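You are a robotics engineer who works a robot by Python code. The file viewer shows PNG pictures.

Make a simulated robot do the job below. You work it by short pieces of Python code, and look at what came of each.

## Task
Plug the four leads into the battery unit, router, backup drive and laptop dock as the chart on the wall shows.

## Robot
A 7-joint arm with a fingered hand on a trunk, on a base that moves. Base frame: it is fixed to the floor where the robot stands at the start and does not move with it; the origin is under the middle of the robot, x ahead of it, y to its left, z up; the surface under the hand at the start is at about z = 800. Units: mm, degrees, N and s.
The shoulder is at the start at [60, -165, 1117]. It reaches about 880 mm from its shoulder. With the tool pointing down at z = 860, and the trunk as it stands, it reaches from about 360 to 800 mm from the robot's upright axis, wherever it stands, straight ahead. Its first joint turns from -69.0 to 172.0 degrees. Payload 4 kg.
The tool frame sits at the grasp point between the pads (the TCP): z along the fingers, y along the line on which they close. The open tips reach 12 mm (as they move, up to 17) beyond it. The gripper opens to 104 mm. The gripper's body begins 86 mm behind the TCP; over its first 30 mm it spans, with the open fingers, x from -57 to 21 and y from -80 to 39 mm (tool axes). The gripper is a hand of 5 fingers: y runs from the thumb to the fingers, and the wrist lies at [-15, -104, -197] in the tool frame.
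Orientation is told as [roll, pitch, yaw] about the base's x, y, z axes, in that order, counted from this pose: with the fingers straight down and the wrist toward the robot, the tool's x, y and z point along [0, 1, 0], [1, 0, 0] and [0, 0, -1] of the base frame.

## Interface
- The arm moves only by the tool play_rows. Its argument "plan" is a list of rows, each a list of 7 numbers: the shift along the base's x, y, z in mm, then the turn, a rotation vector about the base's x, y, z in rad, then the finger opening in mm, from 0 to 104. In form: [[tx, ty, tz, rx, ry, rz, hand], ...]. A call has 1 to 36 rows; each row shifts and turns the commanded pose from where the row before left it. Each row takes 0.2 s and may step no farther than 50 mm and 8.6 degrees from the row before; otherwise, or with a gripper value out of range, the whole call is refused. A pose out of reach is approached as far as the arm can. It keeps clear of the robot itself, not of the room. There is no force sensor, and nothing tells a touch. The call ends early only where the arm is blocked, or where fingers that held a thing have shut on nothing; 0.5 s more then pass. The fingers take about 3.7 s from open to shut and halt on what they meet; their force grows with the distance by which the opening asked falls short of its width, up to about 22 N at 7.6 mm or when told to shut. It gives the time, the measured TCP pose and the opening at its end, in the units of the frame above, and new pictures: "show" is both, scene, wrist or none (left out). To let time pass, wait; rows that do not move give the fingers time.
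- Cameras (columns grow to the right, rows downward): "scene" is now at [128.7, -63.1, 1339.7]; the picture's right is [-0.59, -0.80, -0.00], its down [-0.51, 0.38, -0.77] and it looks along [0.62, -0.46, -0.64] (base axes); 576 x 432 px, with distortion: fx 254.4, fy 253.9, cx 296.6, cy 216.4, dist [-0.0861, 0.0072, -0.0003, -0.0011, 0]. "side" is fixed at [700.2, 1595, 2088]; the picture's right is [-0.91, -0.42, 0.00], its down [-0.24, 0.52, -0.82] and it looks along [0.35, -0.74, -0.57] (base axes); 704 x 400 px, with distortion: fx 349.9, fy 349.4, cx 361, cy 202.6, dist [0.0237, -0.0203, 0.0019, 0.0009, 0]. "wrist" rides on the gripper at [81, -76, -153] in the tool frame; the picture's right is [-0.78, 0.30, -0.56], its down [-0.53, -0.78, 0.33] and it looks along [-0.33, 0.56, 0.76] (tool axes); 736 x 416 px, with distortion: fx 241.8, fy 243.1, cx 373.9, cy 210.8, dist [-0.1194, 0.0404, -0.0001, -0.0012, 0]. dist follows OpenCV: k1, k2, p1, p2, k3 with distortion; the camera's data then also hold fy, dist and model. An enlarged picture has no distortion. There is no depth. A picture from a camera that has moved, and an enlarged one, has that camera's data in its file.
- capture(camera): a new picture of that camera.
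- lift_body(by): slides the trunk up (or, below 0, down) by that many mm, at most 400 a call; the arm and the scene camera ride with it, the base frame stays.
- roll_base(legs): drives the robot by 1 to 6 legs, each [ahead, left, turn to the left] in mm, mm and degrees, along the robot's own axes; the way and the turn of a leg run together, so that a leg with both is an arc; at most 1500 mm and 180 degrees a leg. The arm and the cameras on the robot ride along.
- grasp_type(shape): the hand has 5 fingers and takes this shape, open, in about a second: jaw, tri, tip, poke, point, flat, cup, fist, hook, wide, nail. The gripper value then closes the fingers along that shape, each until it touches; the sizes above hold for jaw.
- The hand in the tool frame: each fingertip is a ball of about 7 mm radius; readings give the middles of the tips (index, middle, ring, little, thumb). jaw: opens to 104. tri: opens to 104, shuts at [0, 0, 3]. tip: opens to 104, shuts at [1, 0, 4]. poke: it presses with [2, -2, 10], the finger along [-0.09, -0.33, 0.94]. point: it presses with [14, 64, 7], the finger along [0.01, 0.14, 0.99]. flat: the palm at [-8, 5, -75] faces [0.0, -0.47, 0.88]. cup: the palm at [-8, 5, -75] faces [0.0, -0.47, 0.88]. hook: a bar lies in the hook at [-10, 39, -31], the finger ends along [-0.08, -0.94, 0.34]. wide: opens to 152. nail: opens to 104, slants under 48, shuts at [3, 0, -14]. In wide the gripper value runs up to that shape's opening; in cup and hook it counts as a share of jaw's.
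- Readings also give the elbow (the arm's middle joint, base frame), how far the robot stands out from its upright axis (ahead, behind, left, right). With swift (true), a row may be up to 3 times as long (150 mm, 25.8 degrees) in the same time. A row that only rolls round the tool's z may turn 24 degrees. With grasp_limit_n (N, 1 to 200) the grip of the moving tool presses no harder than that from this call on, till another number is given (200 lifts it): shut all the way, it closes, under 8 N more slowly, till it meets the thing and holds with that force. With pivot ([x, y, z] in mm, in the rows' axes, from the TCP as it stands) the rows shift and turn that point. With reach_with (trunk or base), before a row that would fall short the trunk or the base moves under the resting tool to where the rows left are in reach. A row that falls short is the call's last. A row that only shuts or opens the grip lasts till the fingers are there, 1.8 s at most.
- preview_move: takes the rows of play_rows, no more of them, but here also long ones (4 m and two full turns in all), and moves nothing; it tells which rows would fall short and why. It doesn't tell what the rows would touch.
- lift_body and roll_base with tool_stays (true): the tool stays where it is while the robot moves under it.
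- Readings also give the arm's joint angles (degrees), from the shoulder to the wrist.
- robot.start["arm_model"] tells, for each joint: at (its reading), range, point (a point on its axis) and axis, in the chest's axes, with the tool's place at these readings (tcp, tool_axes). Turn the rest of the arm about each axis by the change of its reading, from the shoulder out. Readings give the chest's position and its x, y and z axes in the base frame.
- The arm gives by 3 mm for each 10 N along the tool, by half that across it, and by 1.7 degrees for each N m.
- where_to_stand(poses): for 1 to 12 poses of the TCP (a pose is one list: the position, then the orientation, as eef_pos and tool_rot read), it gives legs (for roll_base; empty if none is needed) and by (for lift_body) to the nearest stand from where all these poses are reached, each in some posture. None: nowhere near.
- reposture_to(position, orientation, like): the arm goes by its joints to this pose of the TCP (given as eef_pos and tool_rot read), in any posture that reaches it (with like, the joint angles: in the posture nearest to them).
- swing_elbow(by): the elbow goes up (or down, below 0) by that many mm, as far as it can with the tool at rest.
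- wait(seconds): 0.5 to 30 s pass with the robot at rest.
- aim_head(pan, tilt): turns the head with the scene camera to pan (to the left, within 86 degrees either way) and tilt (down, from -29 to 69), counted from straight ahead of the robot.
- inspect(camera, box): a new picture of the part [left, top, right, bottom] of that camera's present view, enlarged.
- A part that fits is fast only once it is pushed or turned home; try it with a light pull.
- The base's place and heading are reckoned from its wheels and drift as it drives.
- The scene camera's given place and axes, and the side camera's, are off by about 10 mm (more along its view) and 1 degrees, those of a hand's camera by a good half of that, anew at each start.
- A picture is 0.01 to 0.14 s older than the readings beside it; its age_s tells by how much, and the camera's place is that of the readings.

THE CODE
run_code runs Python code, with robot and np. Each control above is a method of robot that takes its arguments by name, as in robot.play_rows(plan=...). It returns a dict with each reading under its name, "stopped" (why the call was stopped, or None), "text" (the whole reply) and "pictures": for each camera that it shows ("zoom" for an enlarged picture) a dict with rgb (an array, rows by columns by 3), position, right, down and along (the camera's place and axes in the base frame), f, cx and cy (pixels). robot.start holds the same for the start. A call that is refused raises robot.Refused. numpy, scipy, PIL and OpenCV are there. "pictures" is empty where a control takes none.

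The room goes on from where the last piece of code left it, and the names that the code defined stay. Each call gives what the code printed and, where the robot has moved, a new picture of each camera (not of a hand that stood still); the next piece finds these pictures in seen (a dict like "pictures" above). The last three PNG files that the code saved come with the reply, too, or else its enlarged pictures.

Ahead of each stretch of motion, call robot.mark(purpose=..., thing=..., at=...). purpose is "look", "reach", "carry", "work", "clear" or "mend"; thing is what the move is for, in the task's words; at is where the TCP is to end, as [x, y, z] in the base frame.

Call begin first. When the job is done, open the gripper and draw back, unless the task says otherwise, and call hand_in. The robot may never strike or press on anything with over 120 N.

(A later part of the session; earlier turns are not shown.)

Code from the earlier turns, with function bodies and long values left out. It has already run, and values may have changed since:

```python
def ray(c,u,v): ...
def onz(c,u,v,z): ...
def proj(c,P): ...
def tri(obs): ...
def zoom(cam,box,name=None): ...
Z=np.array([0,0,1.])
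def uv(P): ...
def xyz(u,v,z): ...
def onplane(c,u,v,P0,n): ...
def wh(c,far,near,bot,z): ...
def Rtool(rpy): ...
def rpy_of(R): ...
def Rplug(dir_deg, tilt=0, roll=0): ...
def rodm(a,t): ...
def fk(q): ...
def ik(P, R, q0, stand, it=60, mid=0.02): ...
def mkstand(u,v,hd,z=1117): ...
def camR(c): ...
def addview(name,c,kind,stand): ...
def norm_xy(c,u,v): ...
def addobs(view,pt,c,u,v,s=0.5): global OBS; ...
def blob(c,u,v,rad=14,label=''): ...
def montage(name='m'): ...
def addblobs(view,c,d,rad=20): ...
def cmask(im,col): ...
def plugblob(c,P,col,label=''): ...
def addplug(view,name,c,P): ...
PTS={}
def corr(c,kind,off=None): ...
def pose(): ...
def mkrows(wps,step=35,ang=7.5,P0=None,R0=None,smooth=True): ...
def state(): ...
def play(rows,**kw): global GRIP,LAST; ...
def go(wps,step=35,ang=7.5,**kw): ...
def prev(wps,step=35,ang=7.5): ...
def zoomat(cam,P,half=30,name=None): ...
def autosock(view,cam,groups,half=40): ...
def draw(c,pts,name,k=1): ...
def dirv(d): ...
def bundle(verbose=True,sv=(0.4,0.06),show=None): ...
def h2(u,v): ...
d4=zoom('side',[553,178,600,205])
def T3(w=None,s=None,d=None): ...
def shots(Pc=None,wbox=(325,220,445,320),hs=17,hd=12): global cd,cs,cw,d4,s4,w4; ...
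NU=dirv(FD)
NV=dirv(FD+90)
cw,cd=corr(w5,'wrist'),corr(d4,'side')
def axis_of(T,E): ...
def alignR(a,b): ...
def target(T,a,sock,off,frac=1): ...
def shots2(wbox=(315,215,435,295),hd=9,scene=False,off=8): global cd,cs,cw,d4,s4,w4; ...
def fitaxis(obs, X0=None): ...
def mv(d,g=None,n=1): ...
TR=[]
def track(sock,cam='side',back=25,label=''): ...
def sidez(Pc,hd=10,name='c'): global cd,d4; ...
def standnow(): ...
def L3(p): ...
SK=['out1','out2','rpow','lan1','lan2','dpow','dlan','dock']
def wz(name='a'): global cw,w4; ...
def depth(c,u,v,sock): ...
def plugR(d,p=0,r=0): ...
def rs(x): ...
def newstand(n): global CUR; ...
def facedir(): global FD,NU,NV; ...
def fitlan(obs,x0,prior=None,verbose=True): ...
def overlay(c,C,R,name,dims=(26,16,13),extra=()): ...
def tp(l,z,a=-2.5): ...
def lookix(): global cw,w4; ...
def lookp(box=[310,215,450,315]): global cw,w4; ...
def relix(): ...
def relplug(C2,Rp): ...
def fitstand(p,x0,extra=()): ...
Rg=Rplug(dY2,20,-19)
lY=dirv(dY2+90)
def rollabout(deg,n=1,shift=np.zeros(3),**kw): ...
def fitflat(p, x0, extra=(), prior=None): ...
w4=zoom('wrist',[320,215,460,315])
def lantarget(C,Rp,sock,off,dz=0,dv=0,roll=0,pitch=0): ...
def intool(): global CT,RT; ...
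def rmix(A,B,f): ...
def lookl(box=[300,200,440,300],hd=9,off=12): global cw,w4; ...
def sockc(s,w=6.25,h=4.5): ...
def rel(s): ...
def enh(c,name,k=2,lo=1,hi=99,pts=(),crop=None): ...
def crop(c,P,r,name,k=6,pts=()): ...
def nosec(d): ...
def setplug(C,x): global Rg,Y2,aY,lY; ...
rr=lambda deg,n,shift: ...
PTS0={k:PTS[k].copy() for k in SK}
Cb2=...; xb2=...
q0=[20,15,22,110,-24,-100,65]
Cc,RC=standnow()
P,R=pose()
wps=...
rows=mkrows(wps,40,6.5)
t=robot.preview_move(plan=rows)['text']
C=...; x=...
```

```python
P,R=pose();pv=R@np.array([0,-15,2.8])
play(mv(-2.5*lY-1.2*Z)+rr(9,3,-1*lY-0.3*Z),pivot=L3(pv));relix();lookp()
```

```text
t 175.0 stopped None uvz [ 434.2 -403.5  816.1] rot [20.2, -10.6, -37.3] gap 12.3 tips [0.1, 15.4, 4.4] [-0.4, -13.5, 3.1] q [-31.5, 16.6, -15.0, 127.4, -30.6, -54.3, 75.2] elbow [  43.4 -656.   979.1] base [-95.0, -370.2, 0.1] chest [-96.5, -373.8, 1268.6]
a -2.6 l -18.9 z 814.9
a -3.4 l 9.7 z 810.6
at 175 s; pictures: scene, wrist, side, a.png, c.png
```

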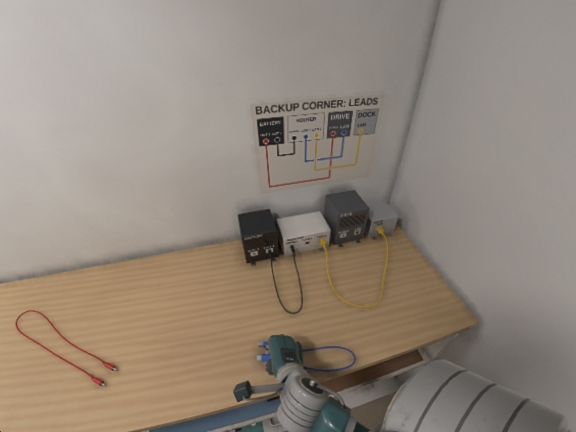

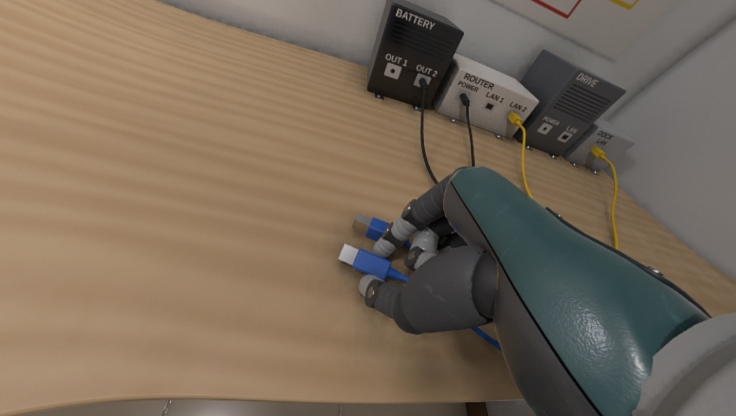

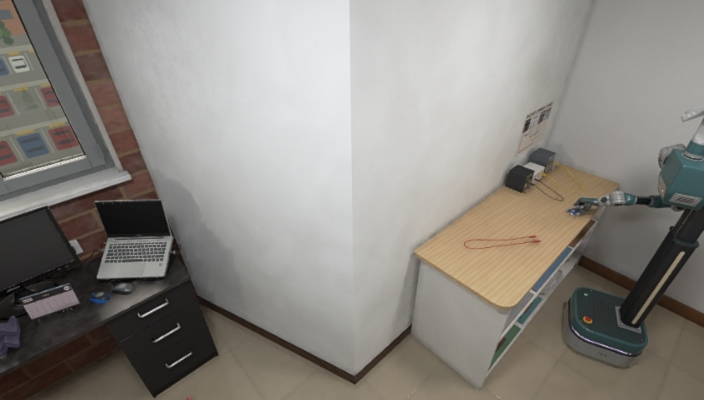

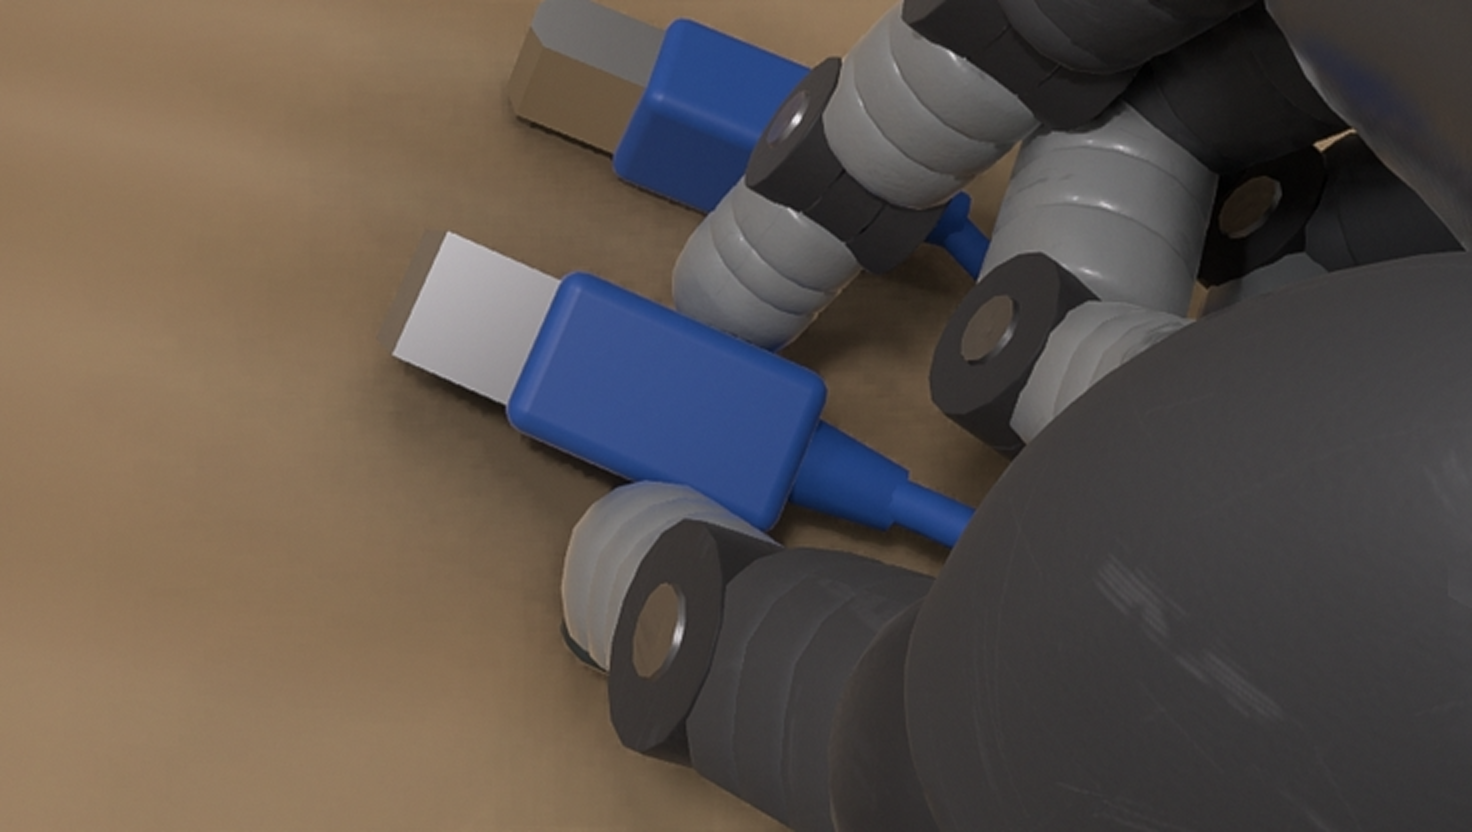

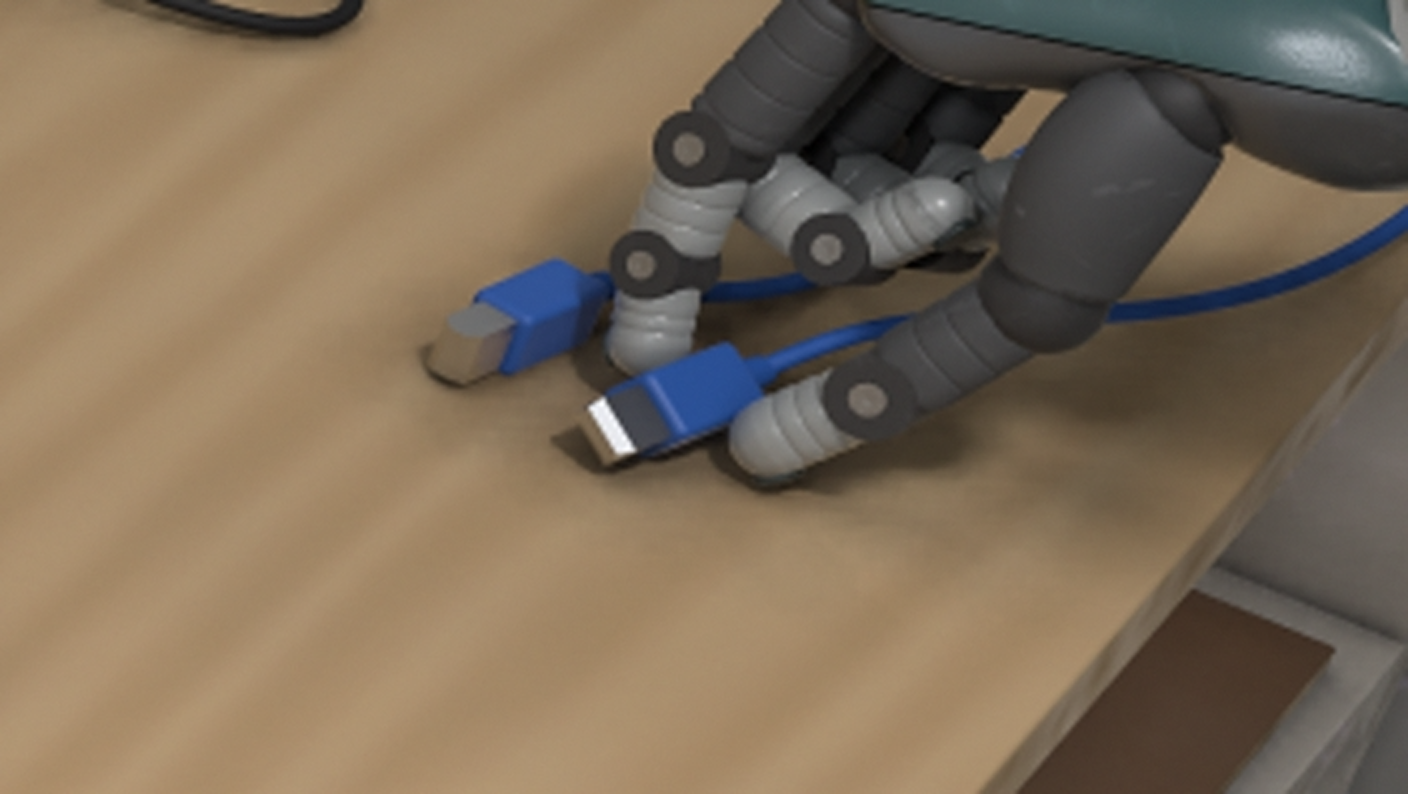

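```python
P,R=pose();pv=R@np.array([0,-14,3])
play(rr(10,3,-1.5*Z)+mv(-1.6*Z)+mv(0*Z,0)+mv(0*Z,0),pivot=L3(pv),grasp_limit_n=8);relix();lookp()
```

```text
t 176.9 stopped None uvz [ 435.4 -403.4  812. ] rot [20.5, -0.6, -37.0] gap 14.6 tips [1.3, 12.8, 4.4] [1.4, -13.1, 1.9] q [-27.0, 21.0, -13.4, 128.3, -14.0, -62.8, 71.8] elbow [  78.2 -669.7  973. ] base [-95.0, -370.2, 0.1] chest [-98.5, -373.8, 1268.3]
a -1.0 l -17.0 z 808.5
a -1.9 l 8.9 z 810.6
at 177 s; pictures: scene, wrist, side, a.png, c.png
```

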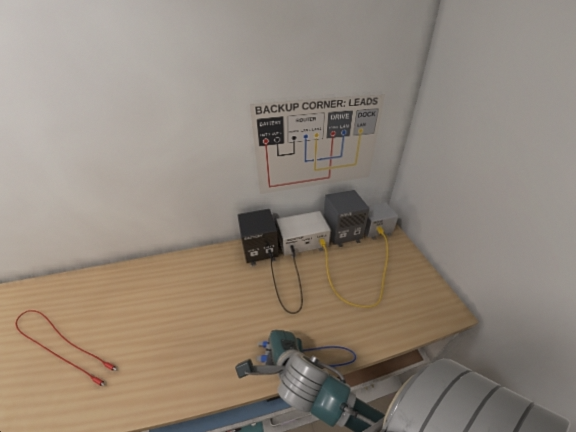

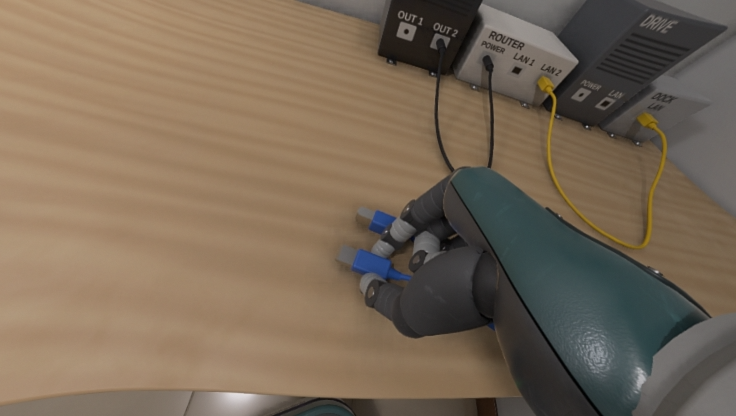

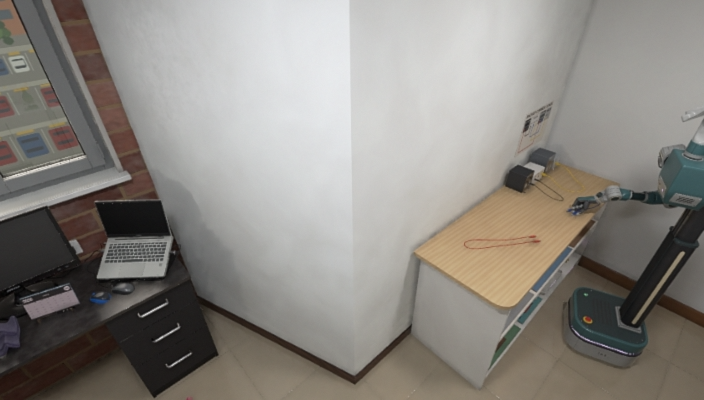

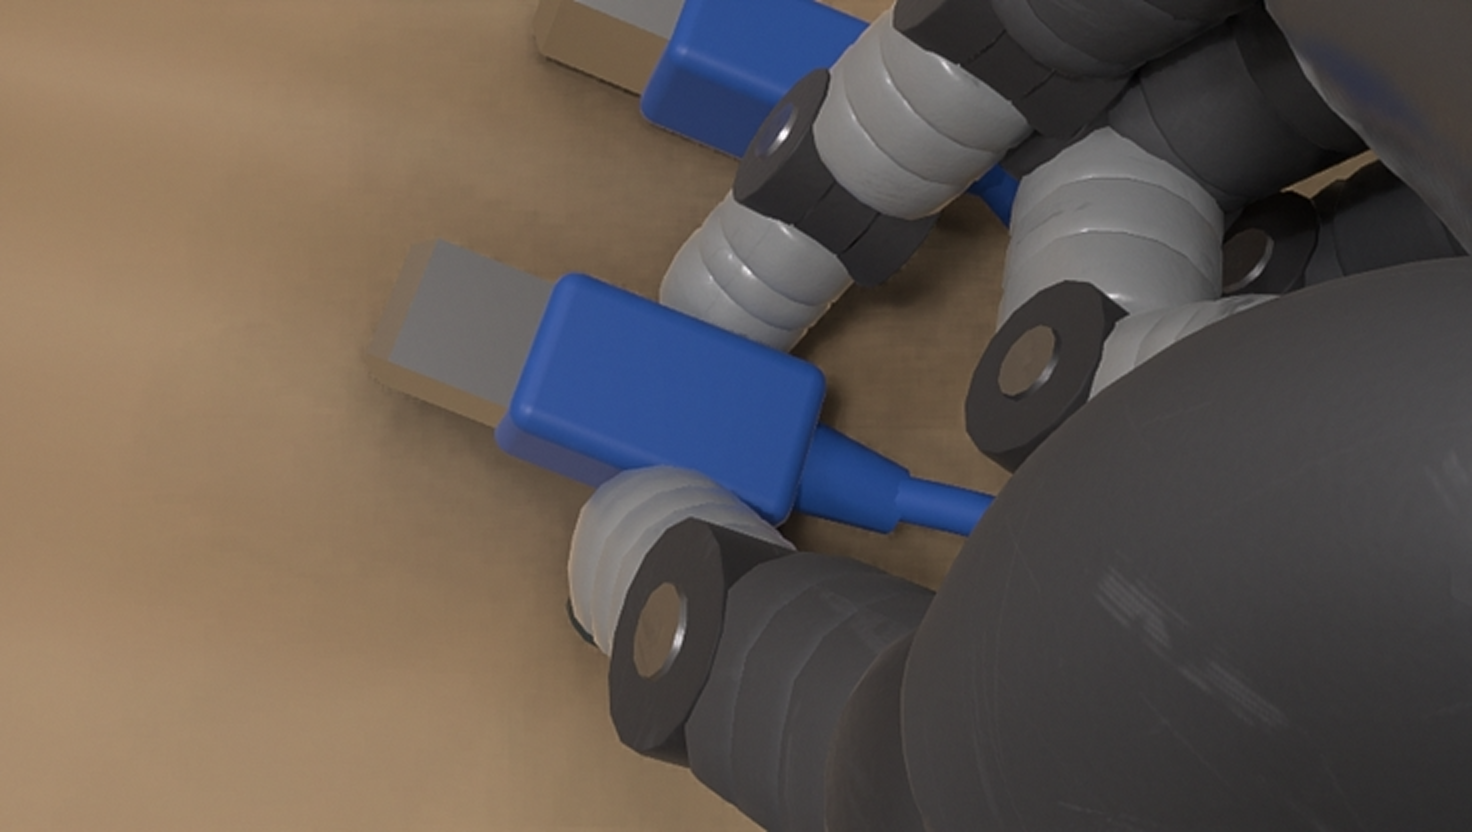

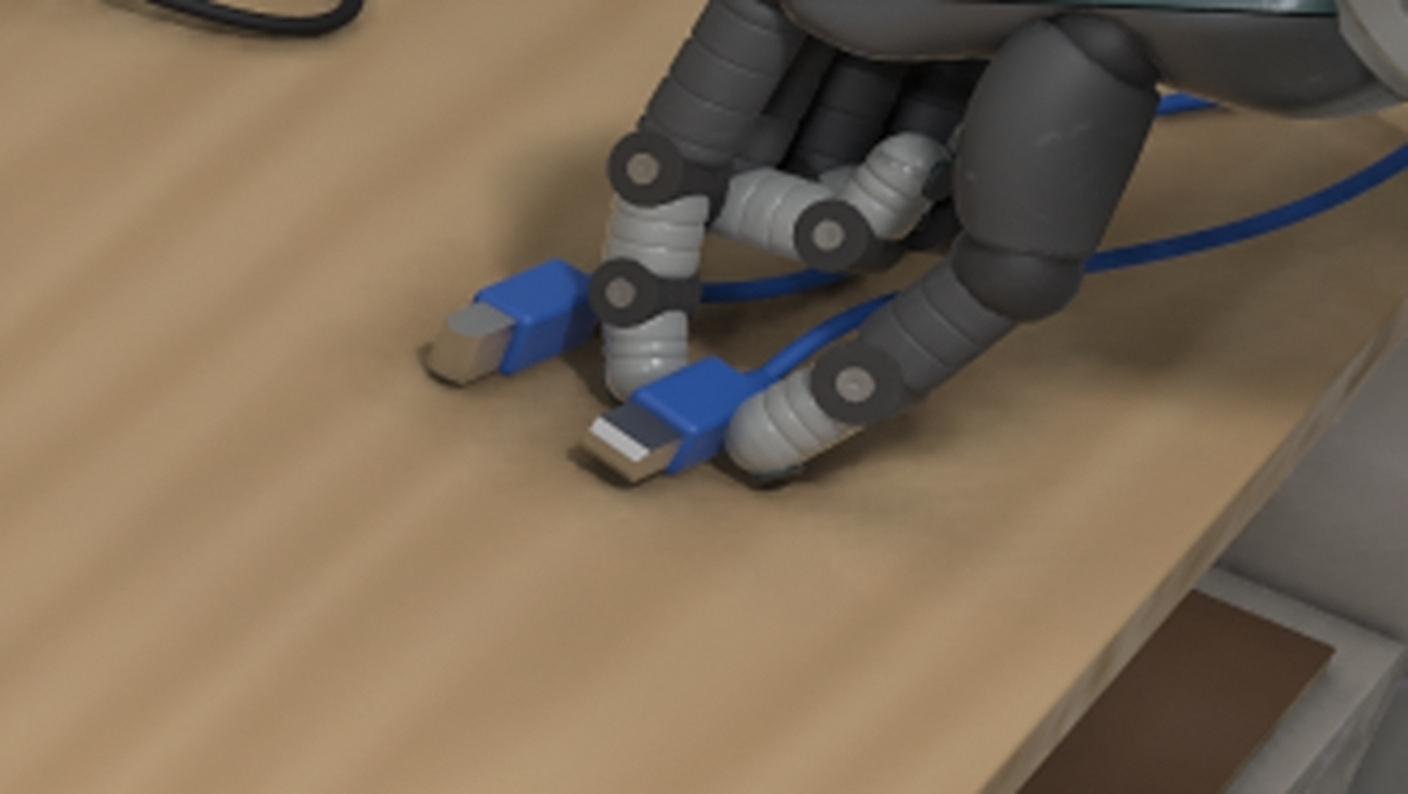

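```python
PTS['dock']=PTS0['dock'].copy();bundle(False,show=SK);facedir();PTS0={k:PTS[k].copy() for k in SK};cw=corr(w4,'wrist');cd=corr(d4,'side')
C,Rp,x=fitflat([(437,240),(389,360),(555,285),(506,407),(380,383),(901,502),(412,245),(368,354)],[436,-400,807,74,0,0],extra=[(cd,(23.8,-5.85,4.1),598,417,3),(cd,(23.8,5.85,4.1),650,451,3)]);intool()
Pt,Rt=lantarget(C,Rp,'lan1',13)
P,R=pose()
robot.mark(purpose='carry',thing='blue lead, first plug, to router LAN 1',at=L3(Pt))
P1=P+17*Z
wps=[(xyz(455,-412,865),rmix(R,Rt,.05),None,20),(xyz(560,-510,915),rmix(R,Rt,.55)),(Pt-55*NU+30*Z+6*NV,Rt),(Pt-15*NU+3*Z,Rt,None,20),(Pt,Rt,None,10)]
rows=mv(4*Z)+mv(8*Z)+mv(8*Z)+mkrows(wps,32,6,P0=P1,R0=R);t=robot.preview_move(plan=rows)['text'];print(t)
if 'every row' in t:
    play(rows,grasp_limit_n=14);lookl()
```

```text
wrist [-1.3  -4.09 15.42  0.19 -0.81 -0.27] [0.49 0.62 0.89 0.07 0.06 0.08]
scene [10.05  4.55  6.24 -0.42  0.42  0.35] [1.07 1.31 1.21 0.09 0.09 0.08]
side [-0.82 -1.91 23.95  0.35 -0.16 -0.06] [4.44 3.79 4.42 0.11 0.12 0.12]
stands [[-0.04850642801038101, -1.7238966549007175, -0.3664629908339113], [0.6339779442387863, -0.8147795921230458, -0.24328407325113904], [0.8770052219161418, -0.48216471500988584, -0.17469338286298422]] rms 0.64 []
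dlan [ 758.7 -804.1  845.5] [0.6 0.6 0.9] 
dock [ 757.7 -893.   845.4] [0.7 0.8 1. ] 
dpow [ 759.3 -748.2  845.5] [0.6 0.6 0.9] 
lan1 [ 760.9 -613.4  845.6] [0.5 0.5 0.9] 
lan2 [ 760.2 -665.3  845.6] [0.5 0.5 0.9] 
out1 [ 763.3 -427.9  845.4] [0.6 0.6 0.9] 
out2 [ 762.7 -479.8  845.4] [0.5 0.6 0.9] 
rpow [ 761.7 -557.6  845.5] [0.5 0.5 0.9] 
FD -0.69
centre [ 437.5 -398.8  807.4] dir,pitch,roll [74.6 -1.6 -3.8] sd [0.2 0.1 0.5 0.5 1.  1.7] res [ 0.9  0.3  0.  -0.5 -1.  -0.3 -0.2 -0.8  1.   0.8 -0.6 -0.1  0.6 -1.4
 -1.4  1.3  0.3  0.2  0.5  0.2]
in tool [3.1 0.6 6.1] [-22.1  -0.9 176.7]
index [ -2.5 -12.2   0.2] thumb [-3.  13.5  4. ]
every row is in reach
fingertips at the last pose, as now bent (base frame): [[451.0, -837.0, 842.0], [428.0, -814.0, 894.0], [412.0, -804.0, 896.0], [400.0, -800.0, 897.0], [459.0, -814.0, 845.0]]
t 182.6 stopped None uvz [ 714.6 -612.8  844.6] rot [21.5, 3.7, -112.2] gap 12.0 tips [1.3, 12.8, 4.4] [1.4, -13.3, 3.2] q [21.6, 14.4, 11.5, 80.8, -27.1, -89.7, 101.3] elbow [ 314.9 -550.3  967.6] base [-95.0, -370.2, 0.1] chest [-95.8, -375.1, 1266.2]
at 183 s; pictures: scene, wrist, side, a.png, c.png
```

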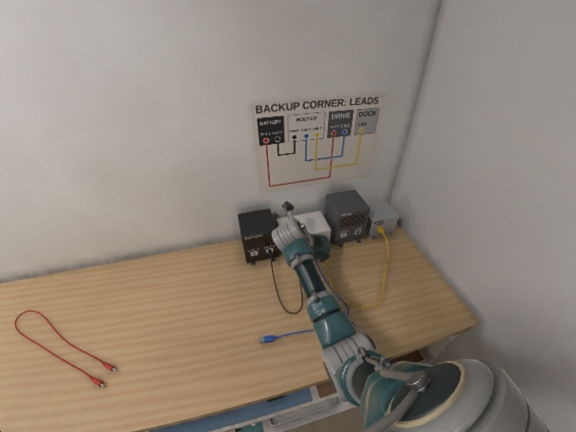

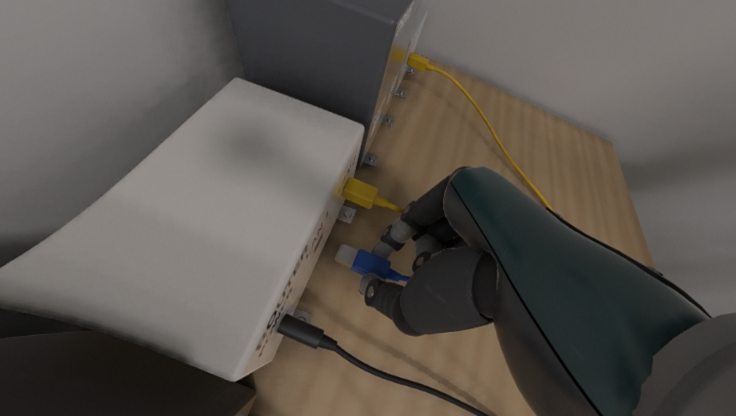

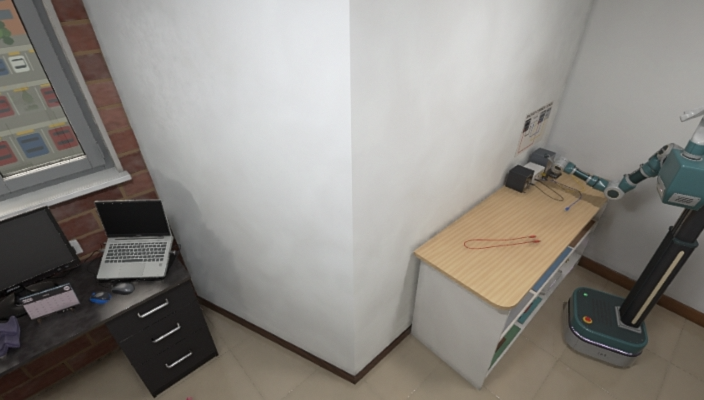

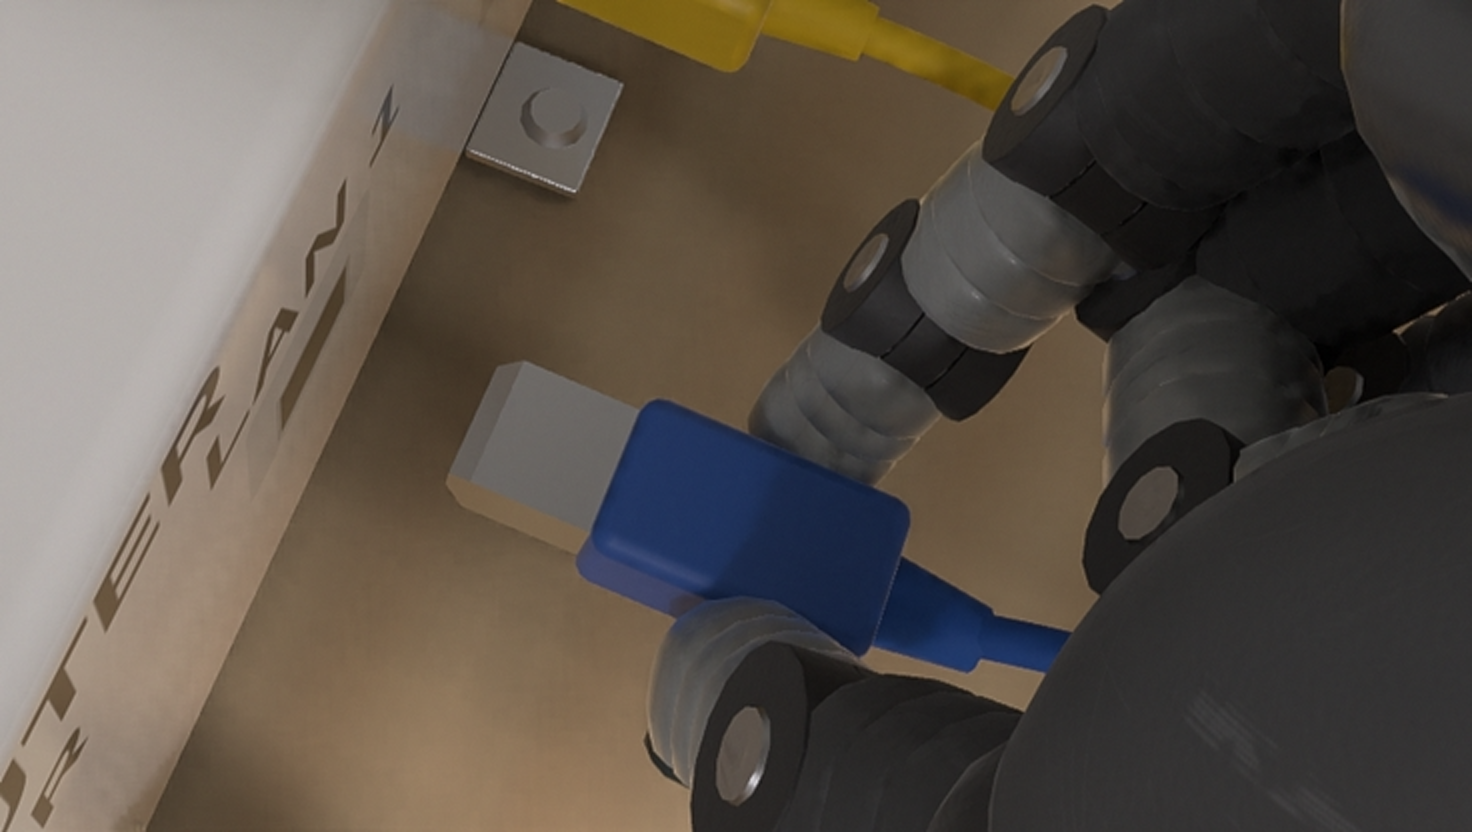

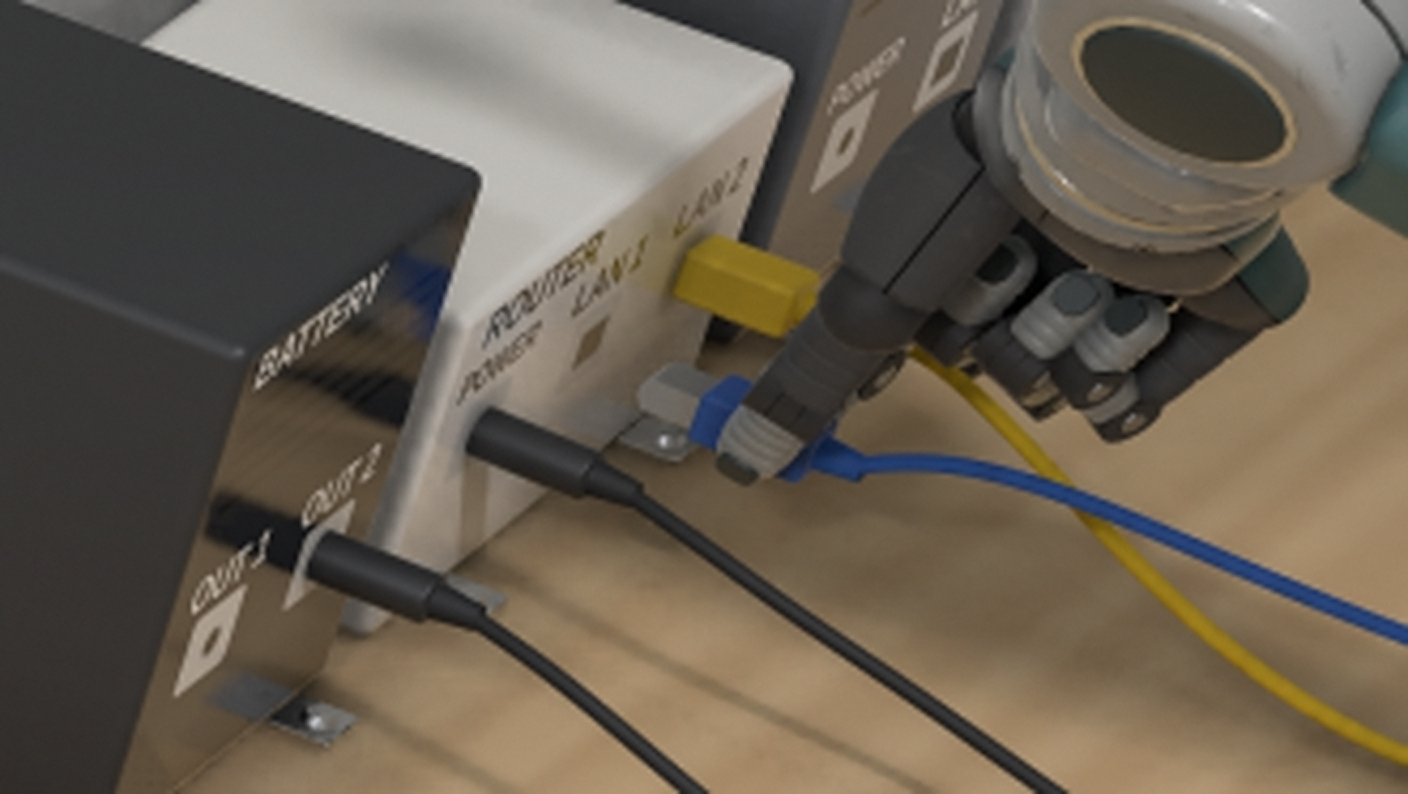

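```python
PW=[(525,361),(472,482),(640,410),(589,530),(461,505),(984,638),(498,367),(447,477)]
C,Rp,x=fitflat(PW,[720,-612,840,0,0,0],extra=[(cd,(-23.6,0,0),861,466,3),(cd,(26,5.85,0),639,395,3)]);intool()
S_=tri([(cw,*h2(313,346)),(cd,*h2(590,343))]);print(uv(S_[0]),S_[1],uv(PTS['lan1']));PTS['lan1']=S_[0];rel('lan1')
Pt,Rt=lantarget(C,Rp,'lan1',3)
go([(Pt,Rt)],8,4);lookl()
```

```text
centre [ 721.1 -613.3  839.8] dir,pitch,roll [-1.8  0.5  0.5] sd [0.1 0.2 0.5 0.4 1.  1.8] res [-0.2  0.5 -0.1 -0.4 -0.6 -0.3 -0.1 -0.1  0.9  0.9  0.4  0.2  0.3 -1.8
 -0.4  0.7  0.9  1.1 -1.9 -0.8]
in tool [4.3 0.7 6.8] [-21.    0.3 176.8]
index [ -3.6 -12.1   0.5] thumb [-4.1 13.9  3.1]
[ 761.6 -614.4  844.6] [0.5, 0.5] [ 760.9 -613.4  845.6]
tip rel socket: along -14.5 left 0.1 up -4.6
t 184.0 stopped None uvz [ 727.1 -612.3  851.3] rot [21.1, 3.2, -111.1] gap 12.0 tips [1.3, 12.8, 4.4] [1.4, -13.3, 3.2] q [23.6, 15.1, 11.1, 78.6, -26.9, -89.2, 100.2] elbow [ 326.5 -549.5  974.6] base [-95.0, -370.2, 0.1] chest [-95.6, -375.1, 1266.2]
 err [0.94 1.26 1.79] [ 0.05 -0.08  0.02]
at 184 s; pictures: scene, wrist, side, a.png, c.png
```

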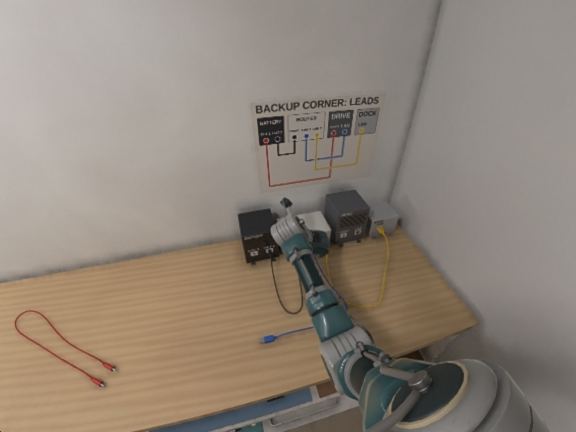

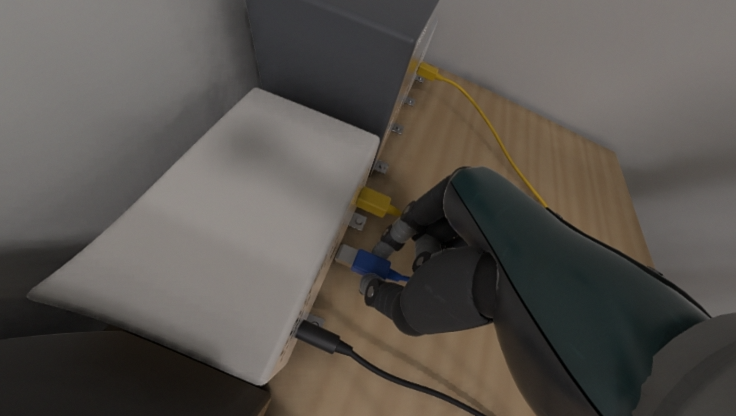

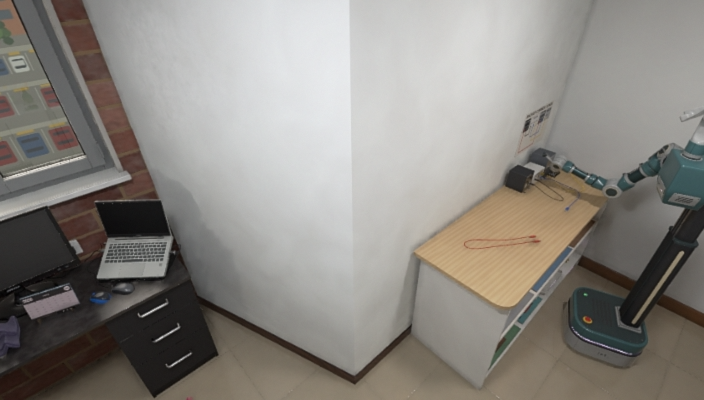

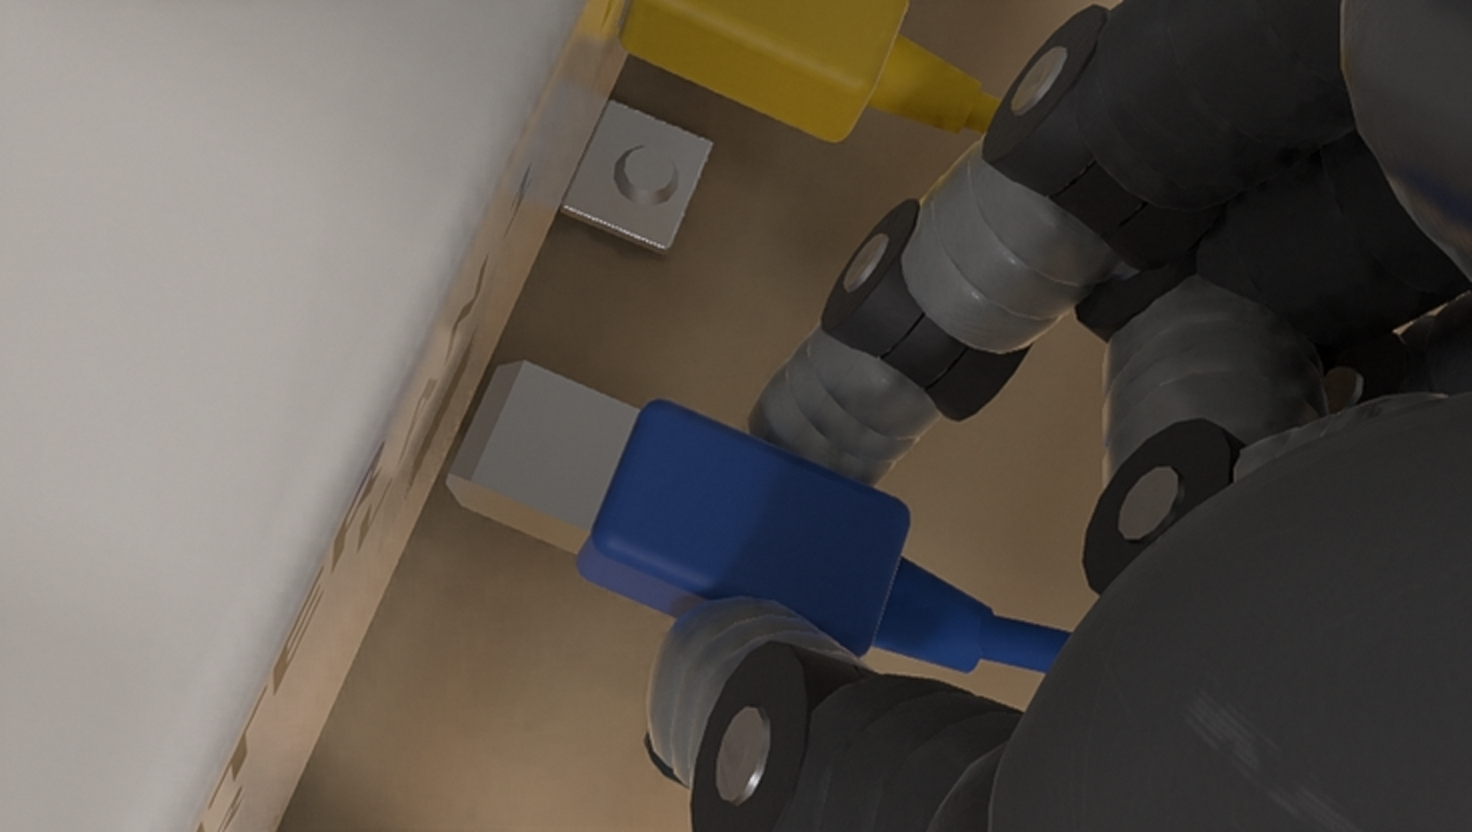

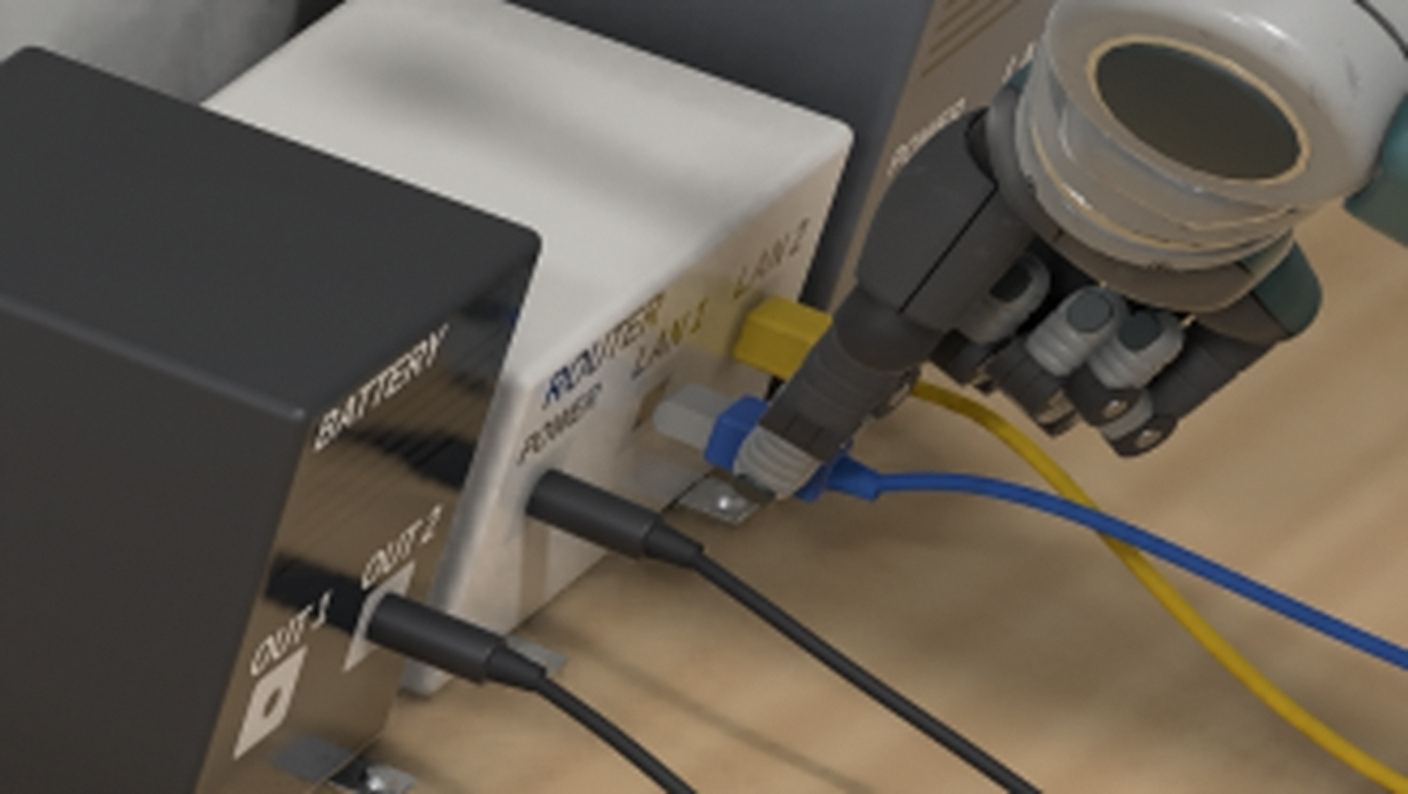

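```python
C,Rp,x=fitflat(PW,[732,-612,845,0,0,0],extra=[(cd,(-23.6,0,0),877,485,3),(cd,(26,5.85,0),654,417,3)]);intool()
print(np.array(proj(cd,PTS['lan1']))*2+.5)
S_=tri([(cw,*h2(446,406)),(cd,*h2(651,404))]);print(uv(S_[0]),S_[1],uv(PTS['lan1']));PTS['lan1']=S_[0];rel('lan1')
dd=26-(C+26*Rp[:,0]-PTS['lan1'])@NU
z=corr(zoom('wrist',[322,236,378,268]),'wrist');enh(z,'a',hi=85,pts=nosec(dd))
crop(cd,PTS['lan1']-6*NU,40,'c',8,nosec(dd))
```

```text
centre [ 733.8 -612.   845.9] dir,pitch,roll [-0.7  0.2  0.2] sd [0.1 0.2 0.5 0.4 1.  1.8] res [ 0.   0.5  0.2 -0.3 -0.5 -0.3  0.1 -0.1  1.2  1.   0.8 -0.   0.5 -1.8
 -0.2  0.8 -1.3  0.7 -4.1 -1.2]
in tool [ 4.4 -0.1  7.4] [-20.8   0.2 177. ]
index [ -3.9 -13.    1.1] thumb [-4.3 13.   3.6]
[647.5 403.7]
[ 761.7 -613.7  845.1] [1.0, 1.0] [ 761.6 -614.4  844.6]
tip rel socket: along -1.9 left 1.4 up 1.0
at 184 s; pictures: a.png, c.png
```

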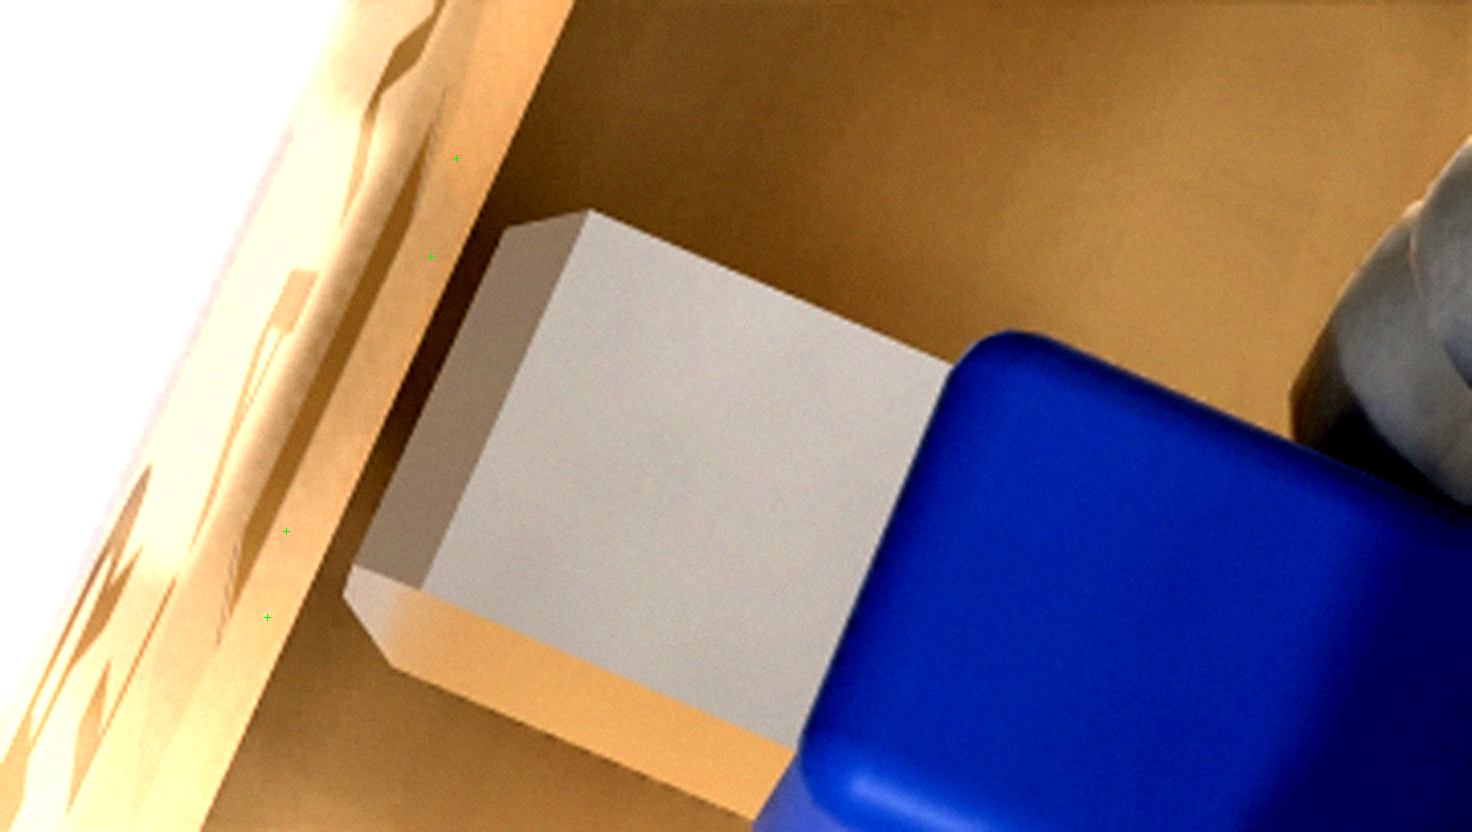

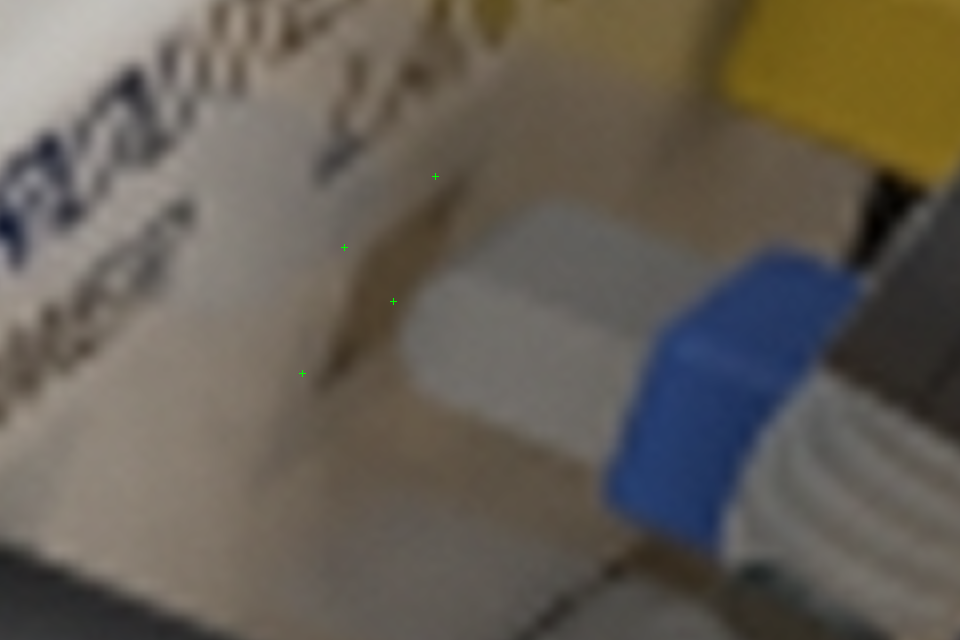

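```python
S_=tri([(z,*h2(333,367)),(cd,*h2(651,404))]);PTS['lan1']=S_[0];rel('lan1')
robot.mark(purpose='work',thing='blue lead into router LAN 1',at=L3(pose()[0]+19*NU))
TR.clear();track('lan1',label='-3')
play(mv(3*NU-0.5*NV-0.3*Z)+mv(2*NU)+mv(2*NU+0.3*NV)+mv(8*NU+2.4*NV-0.4*Z,n=4));track('lan1',label='12');lookl()
```

```text
tip rel socket: along -1.9 left 0.8 up 0.7
t 185.6 stopped None uvz [ 739.1 -612.7  848.5] rot [21.2, 3.3, -111.5] gap 11.6 tips [1.2, 13.5, 4.0] [0.0, -12.3, 1.6] q [26.2, 15.2, 10.7, 74.5, -27.3, -88.0, 100.8] elbow [ 337.8 -546.7  981. ] base [-95.1, -370.2, -0.0] chest [-95.8, -374.7, 1267.2]
at 186 s; pictures: scene, wrist, side, t.png, a.png, c.png
```

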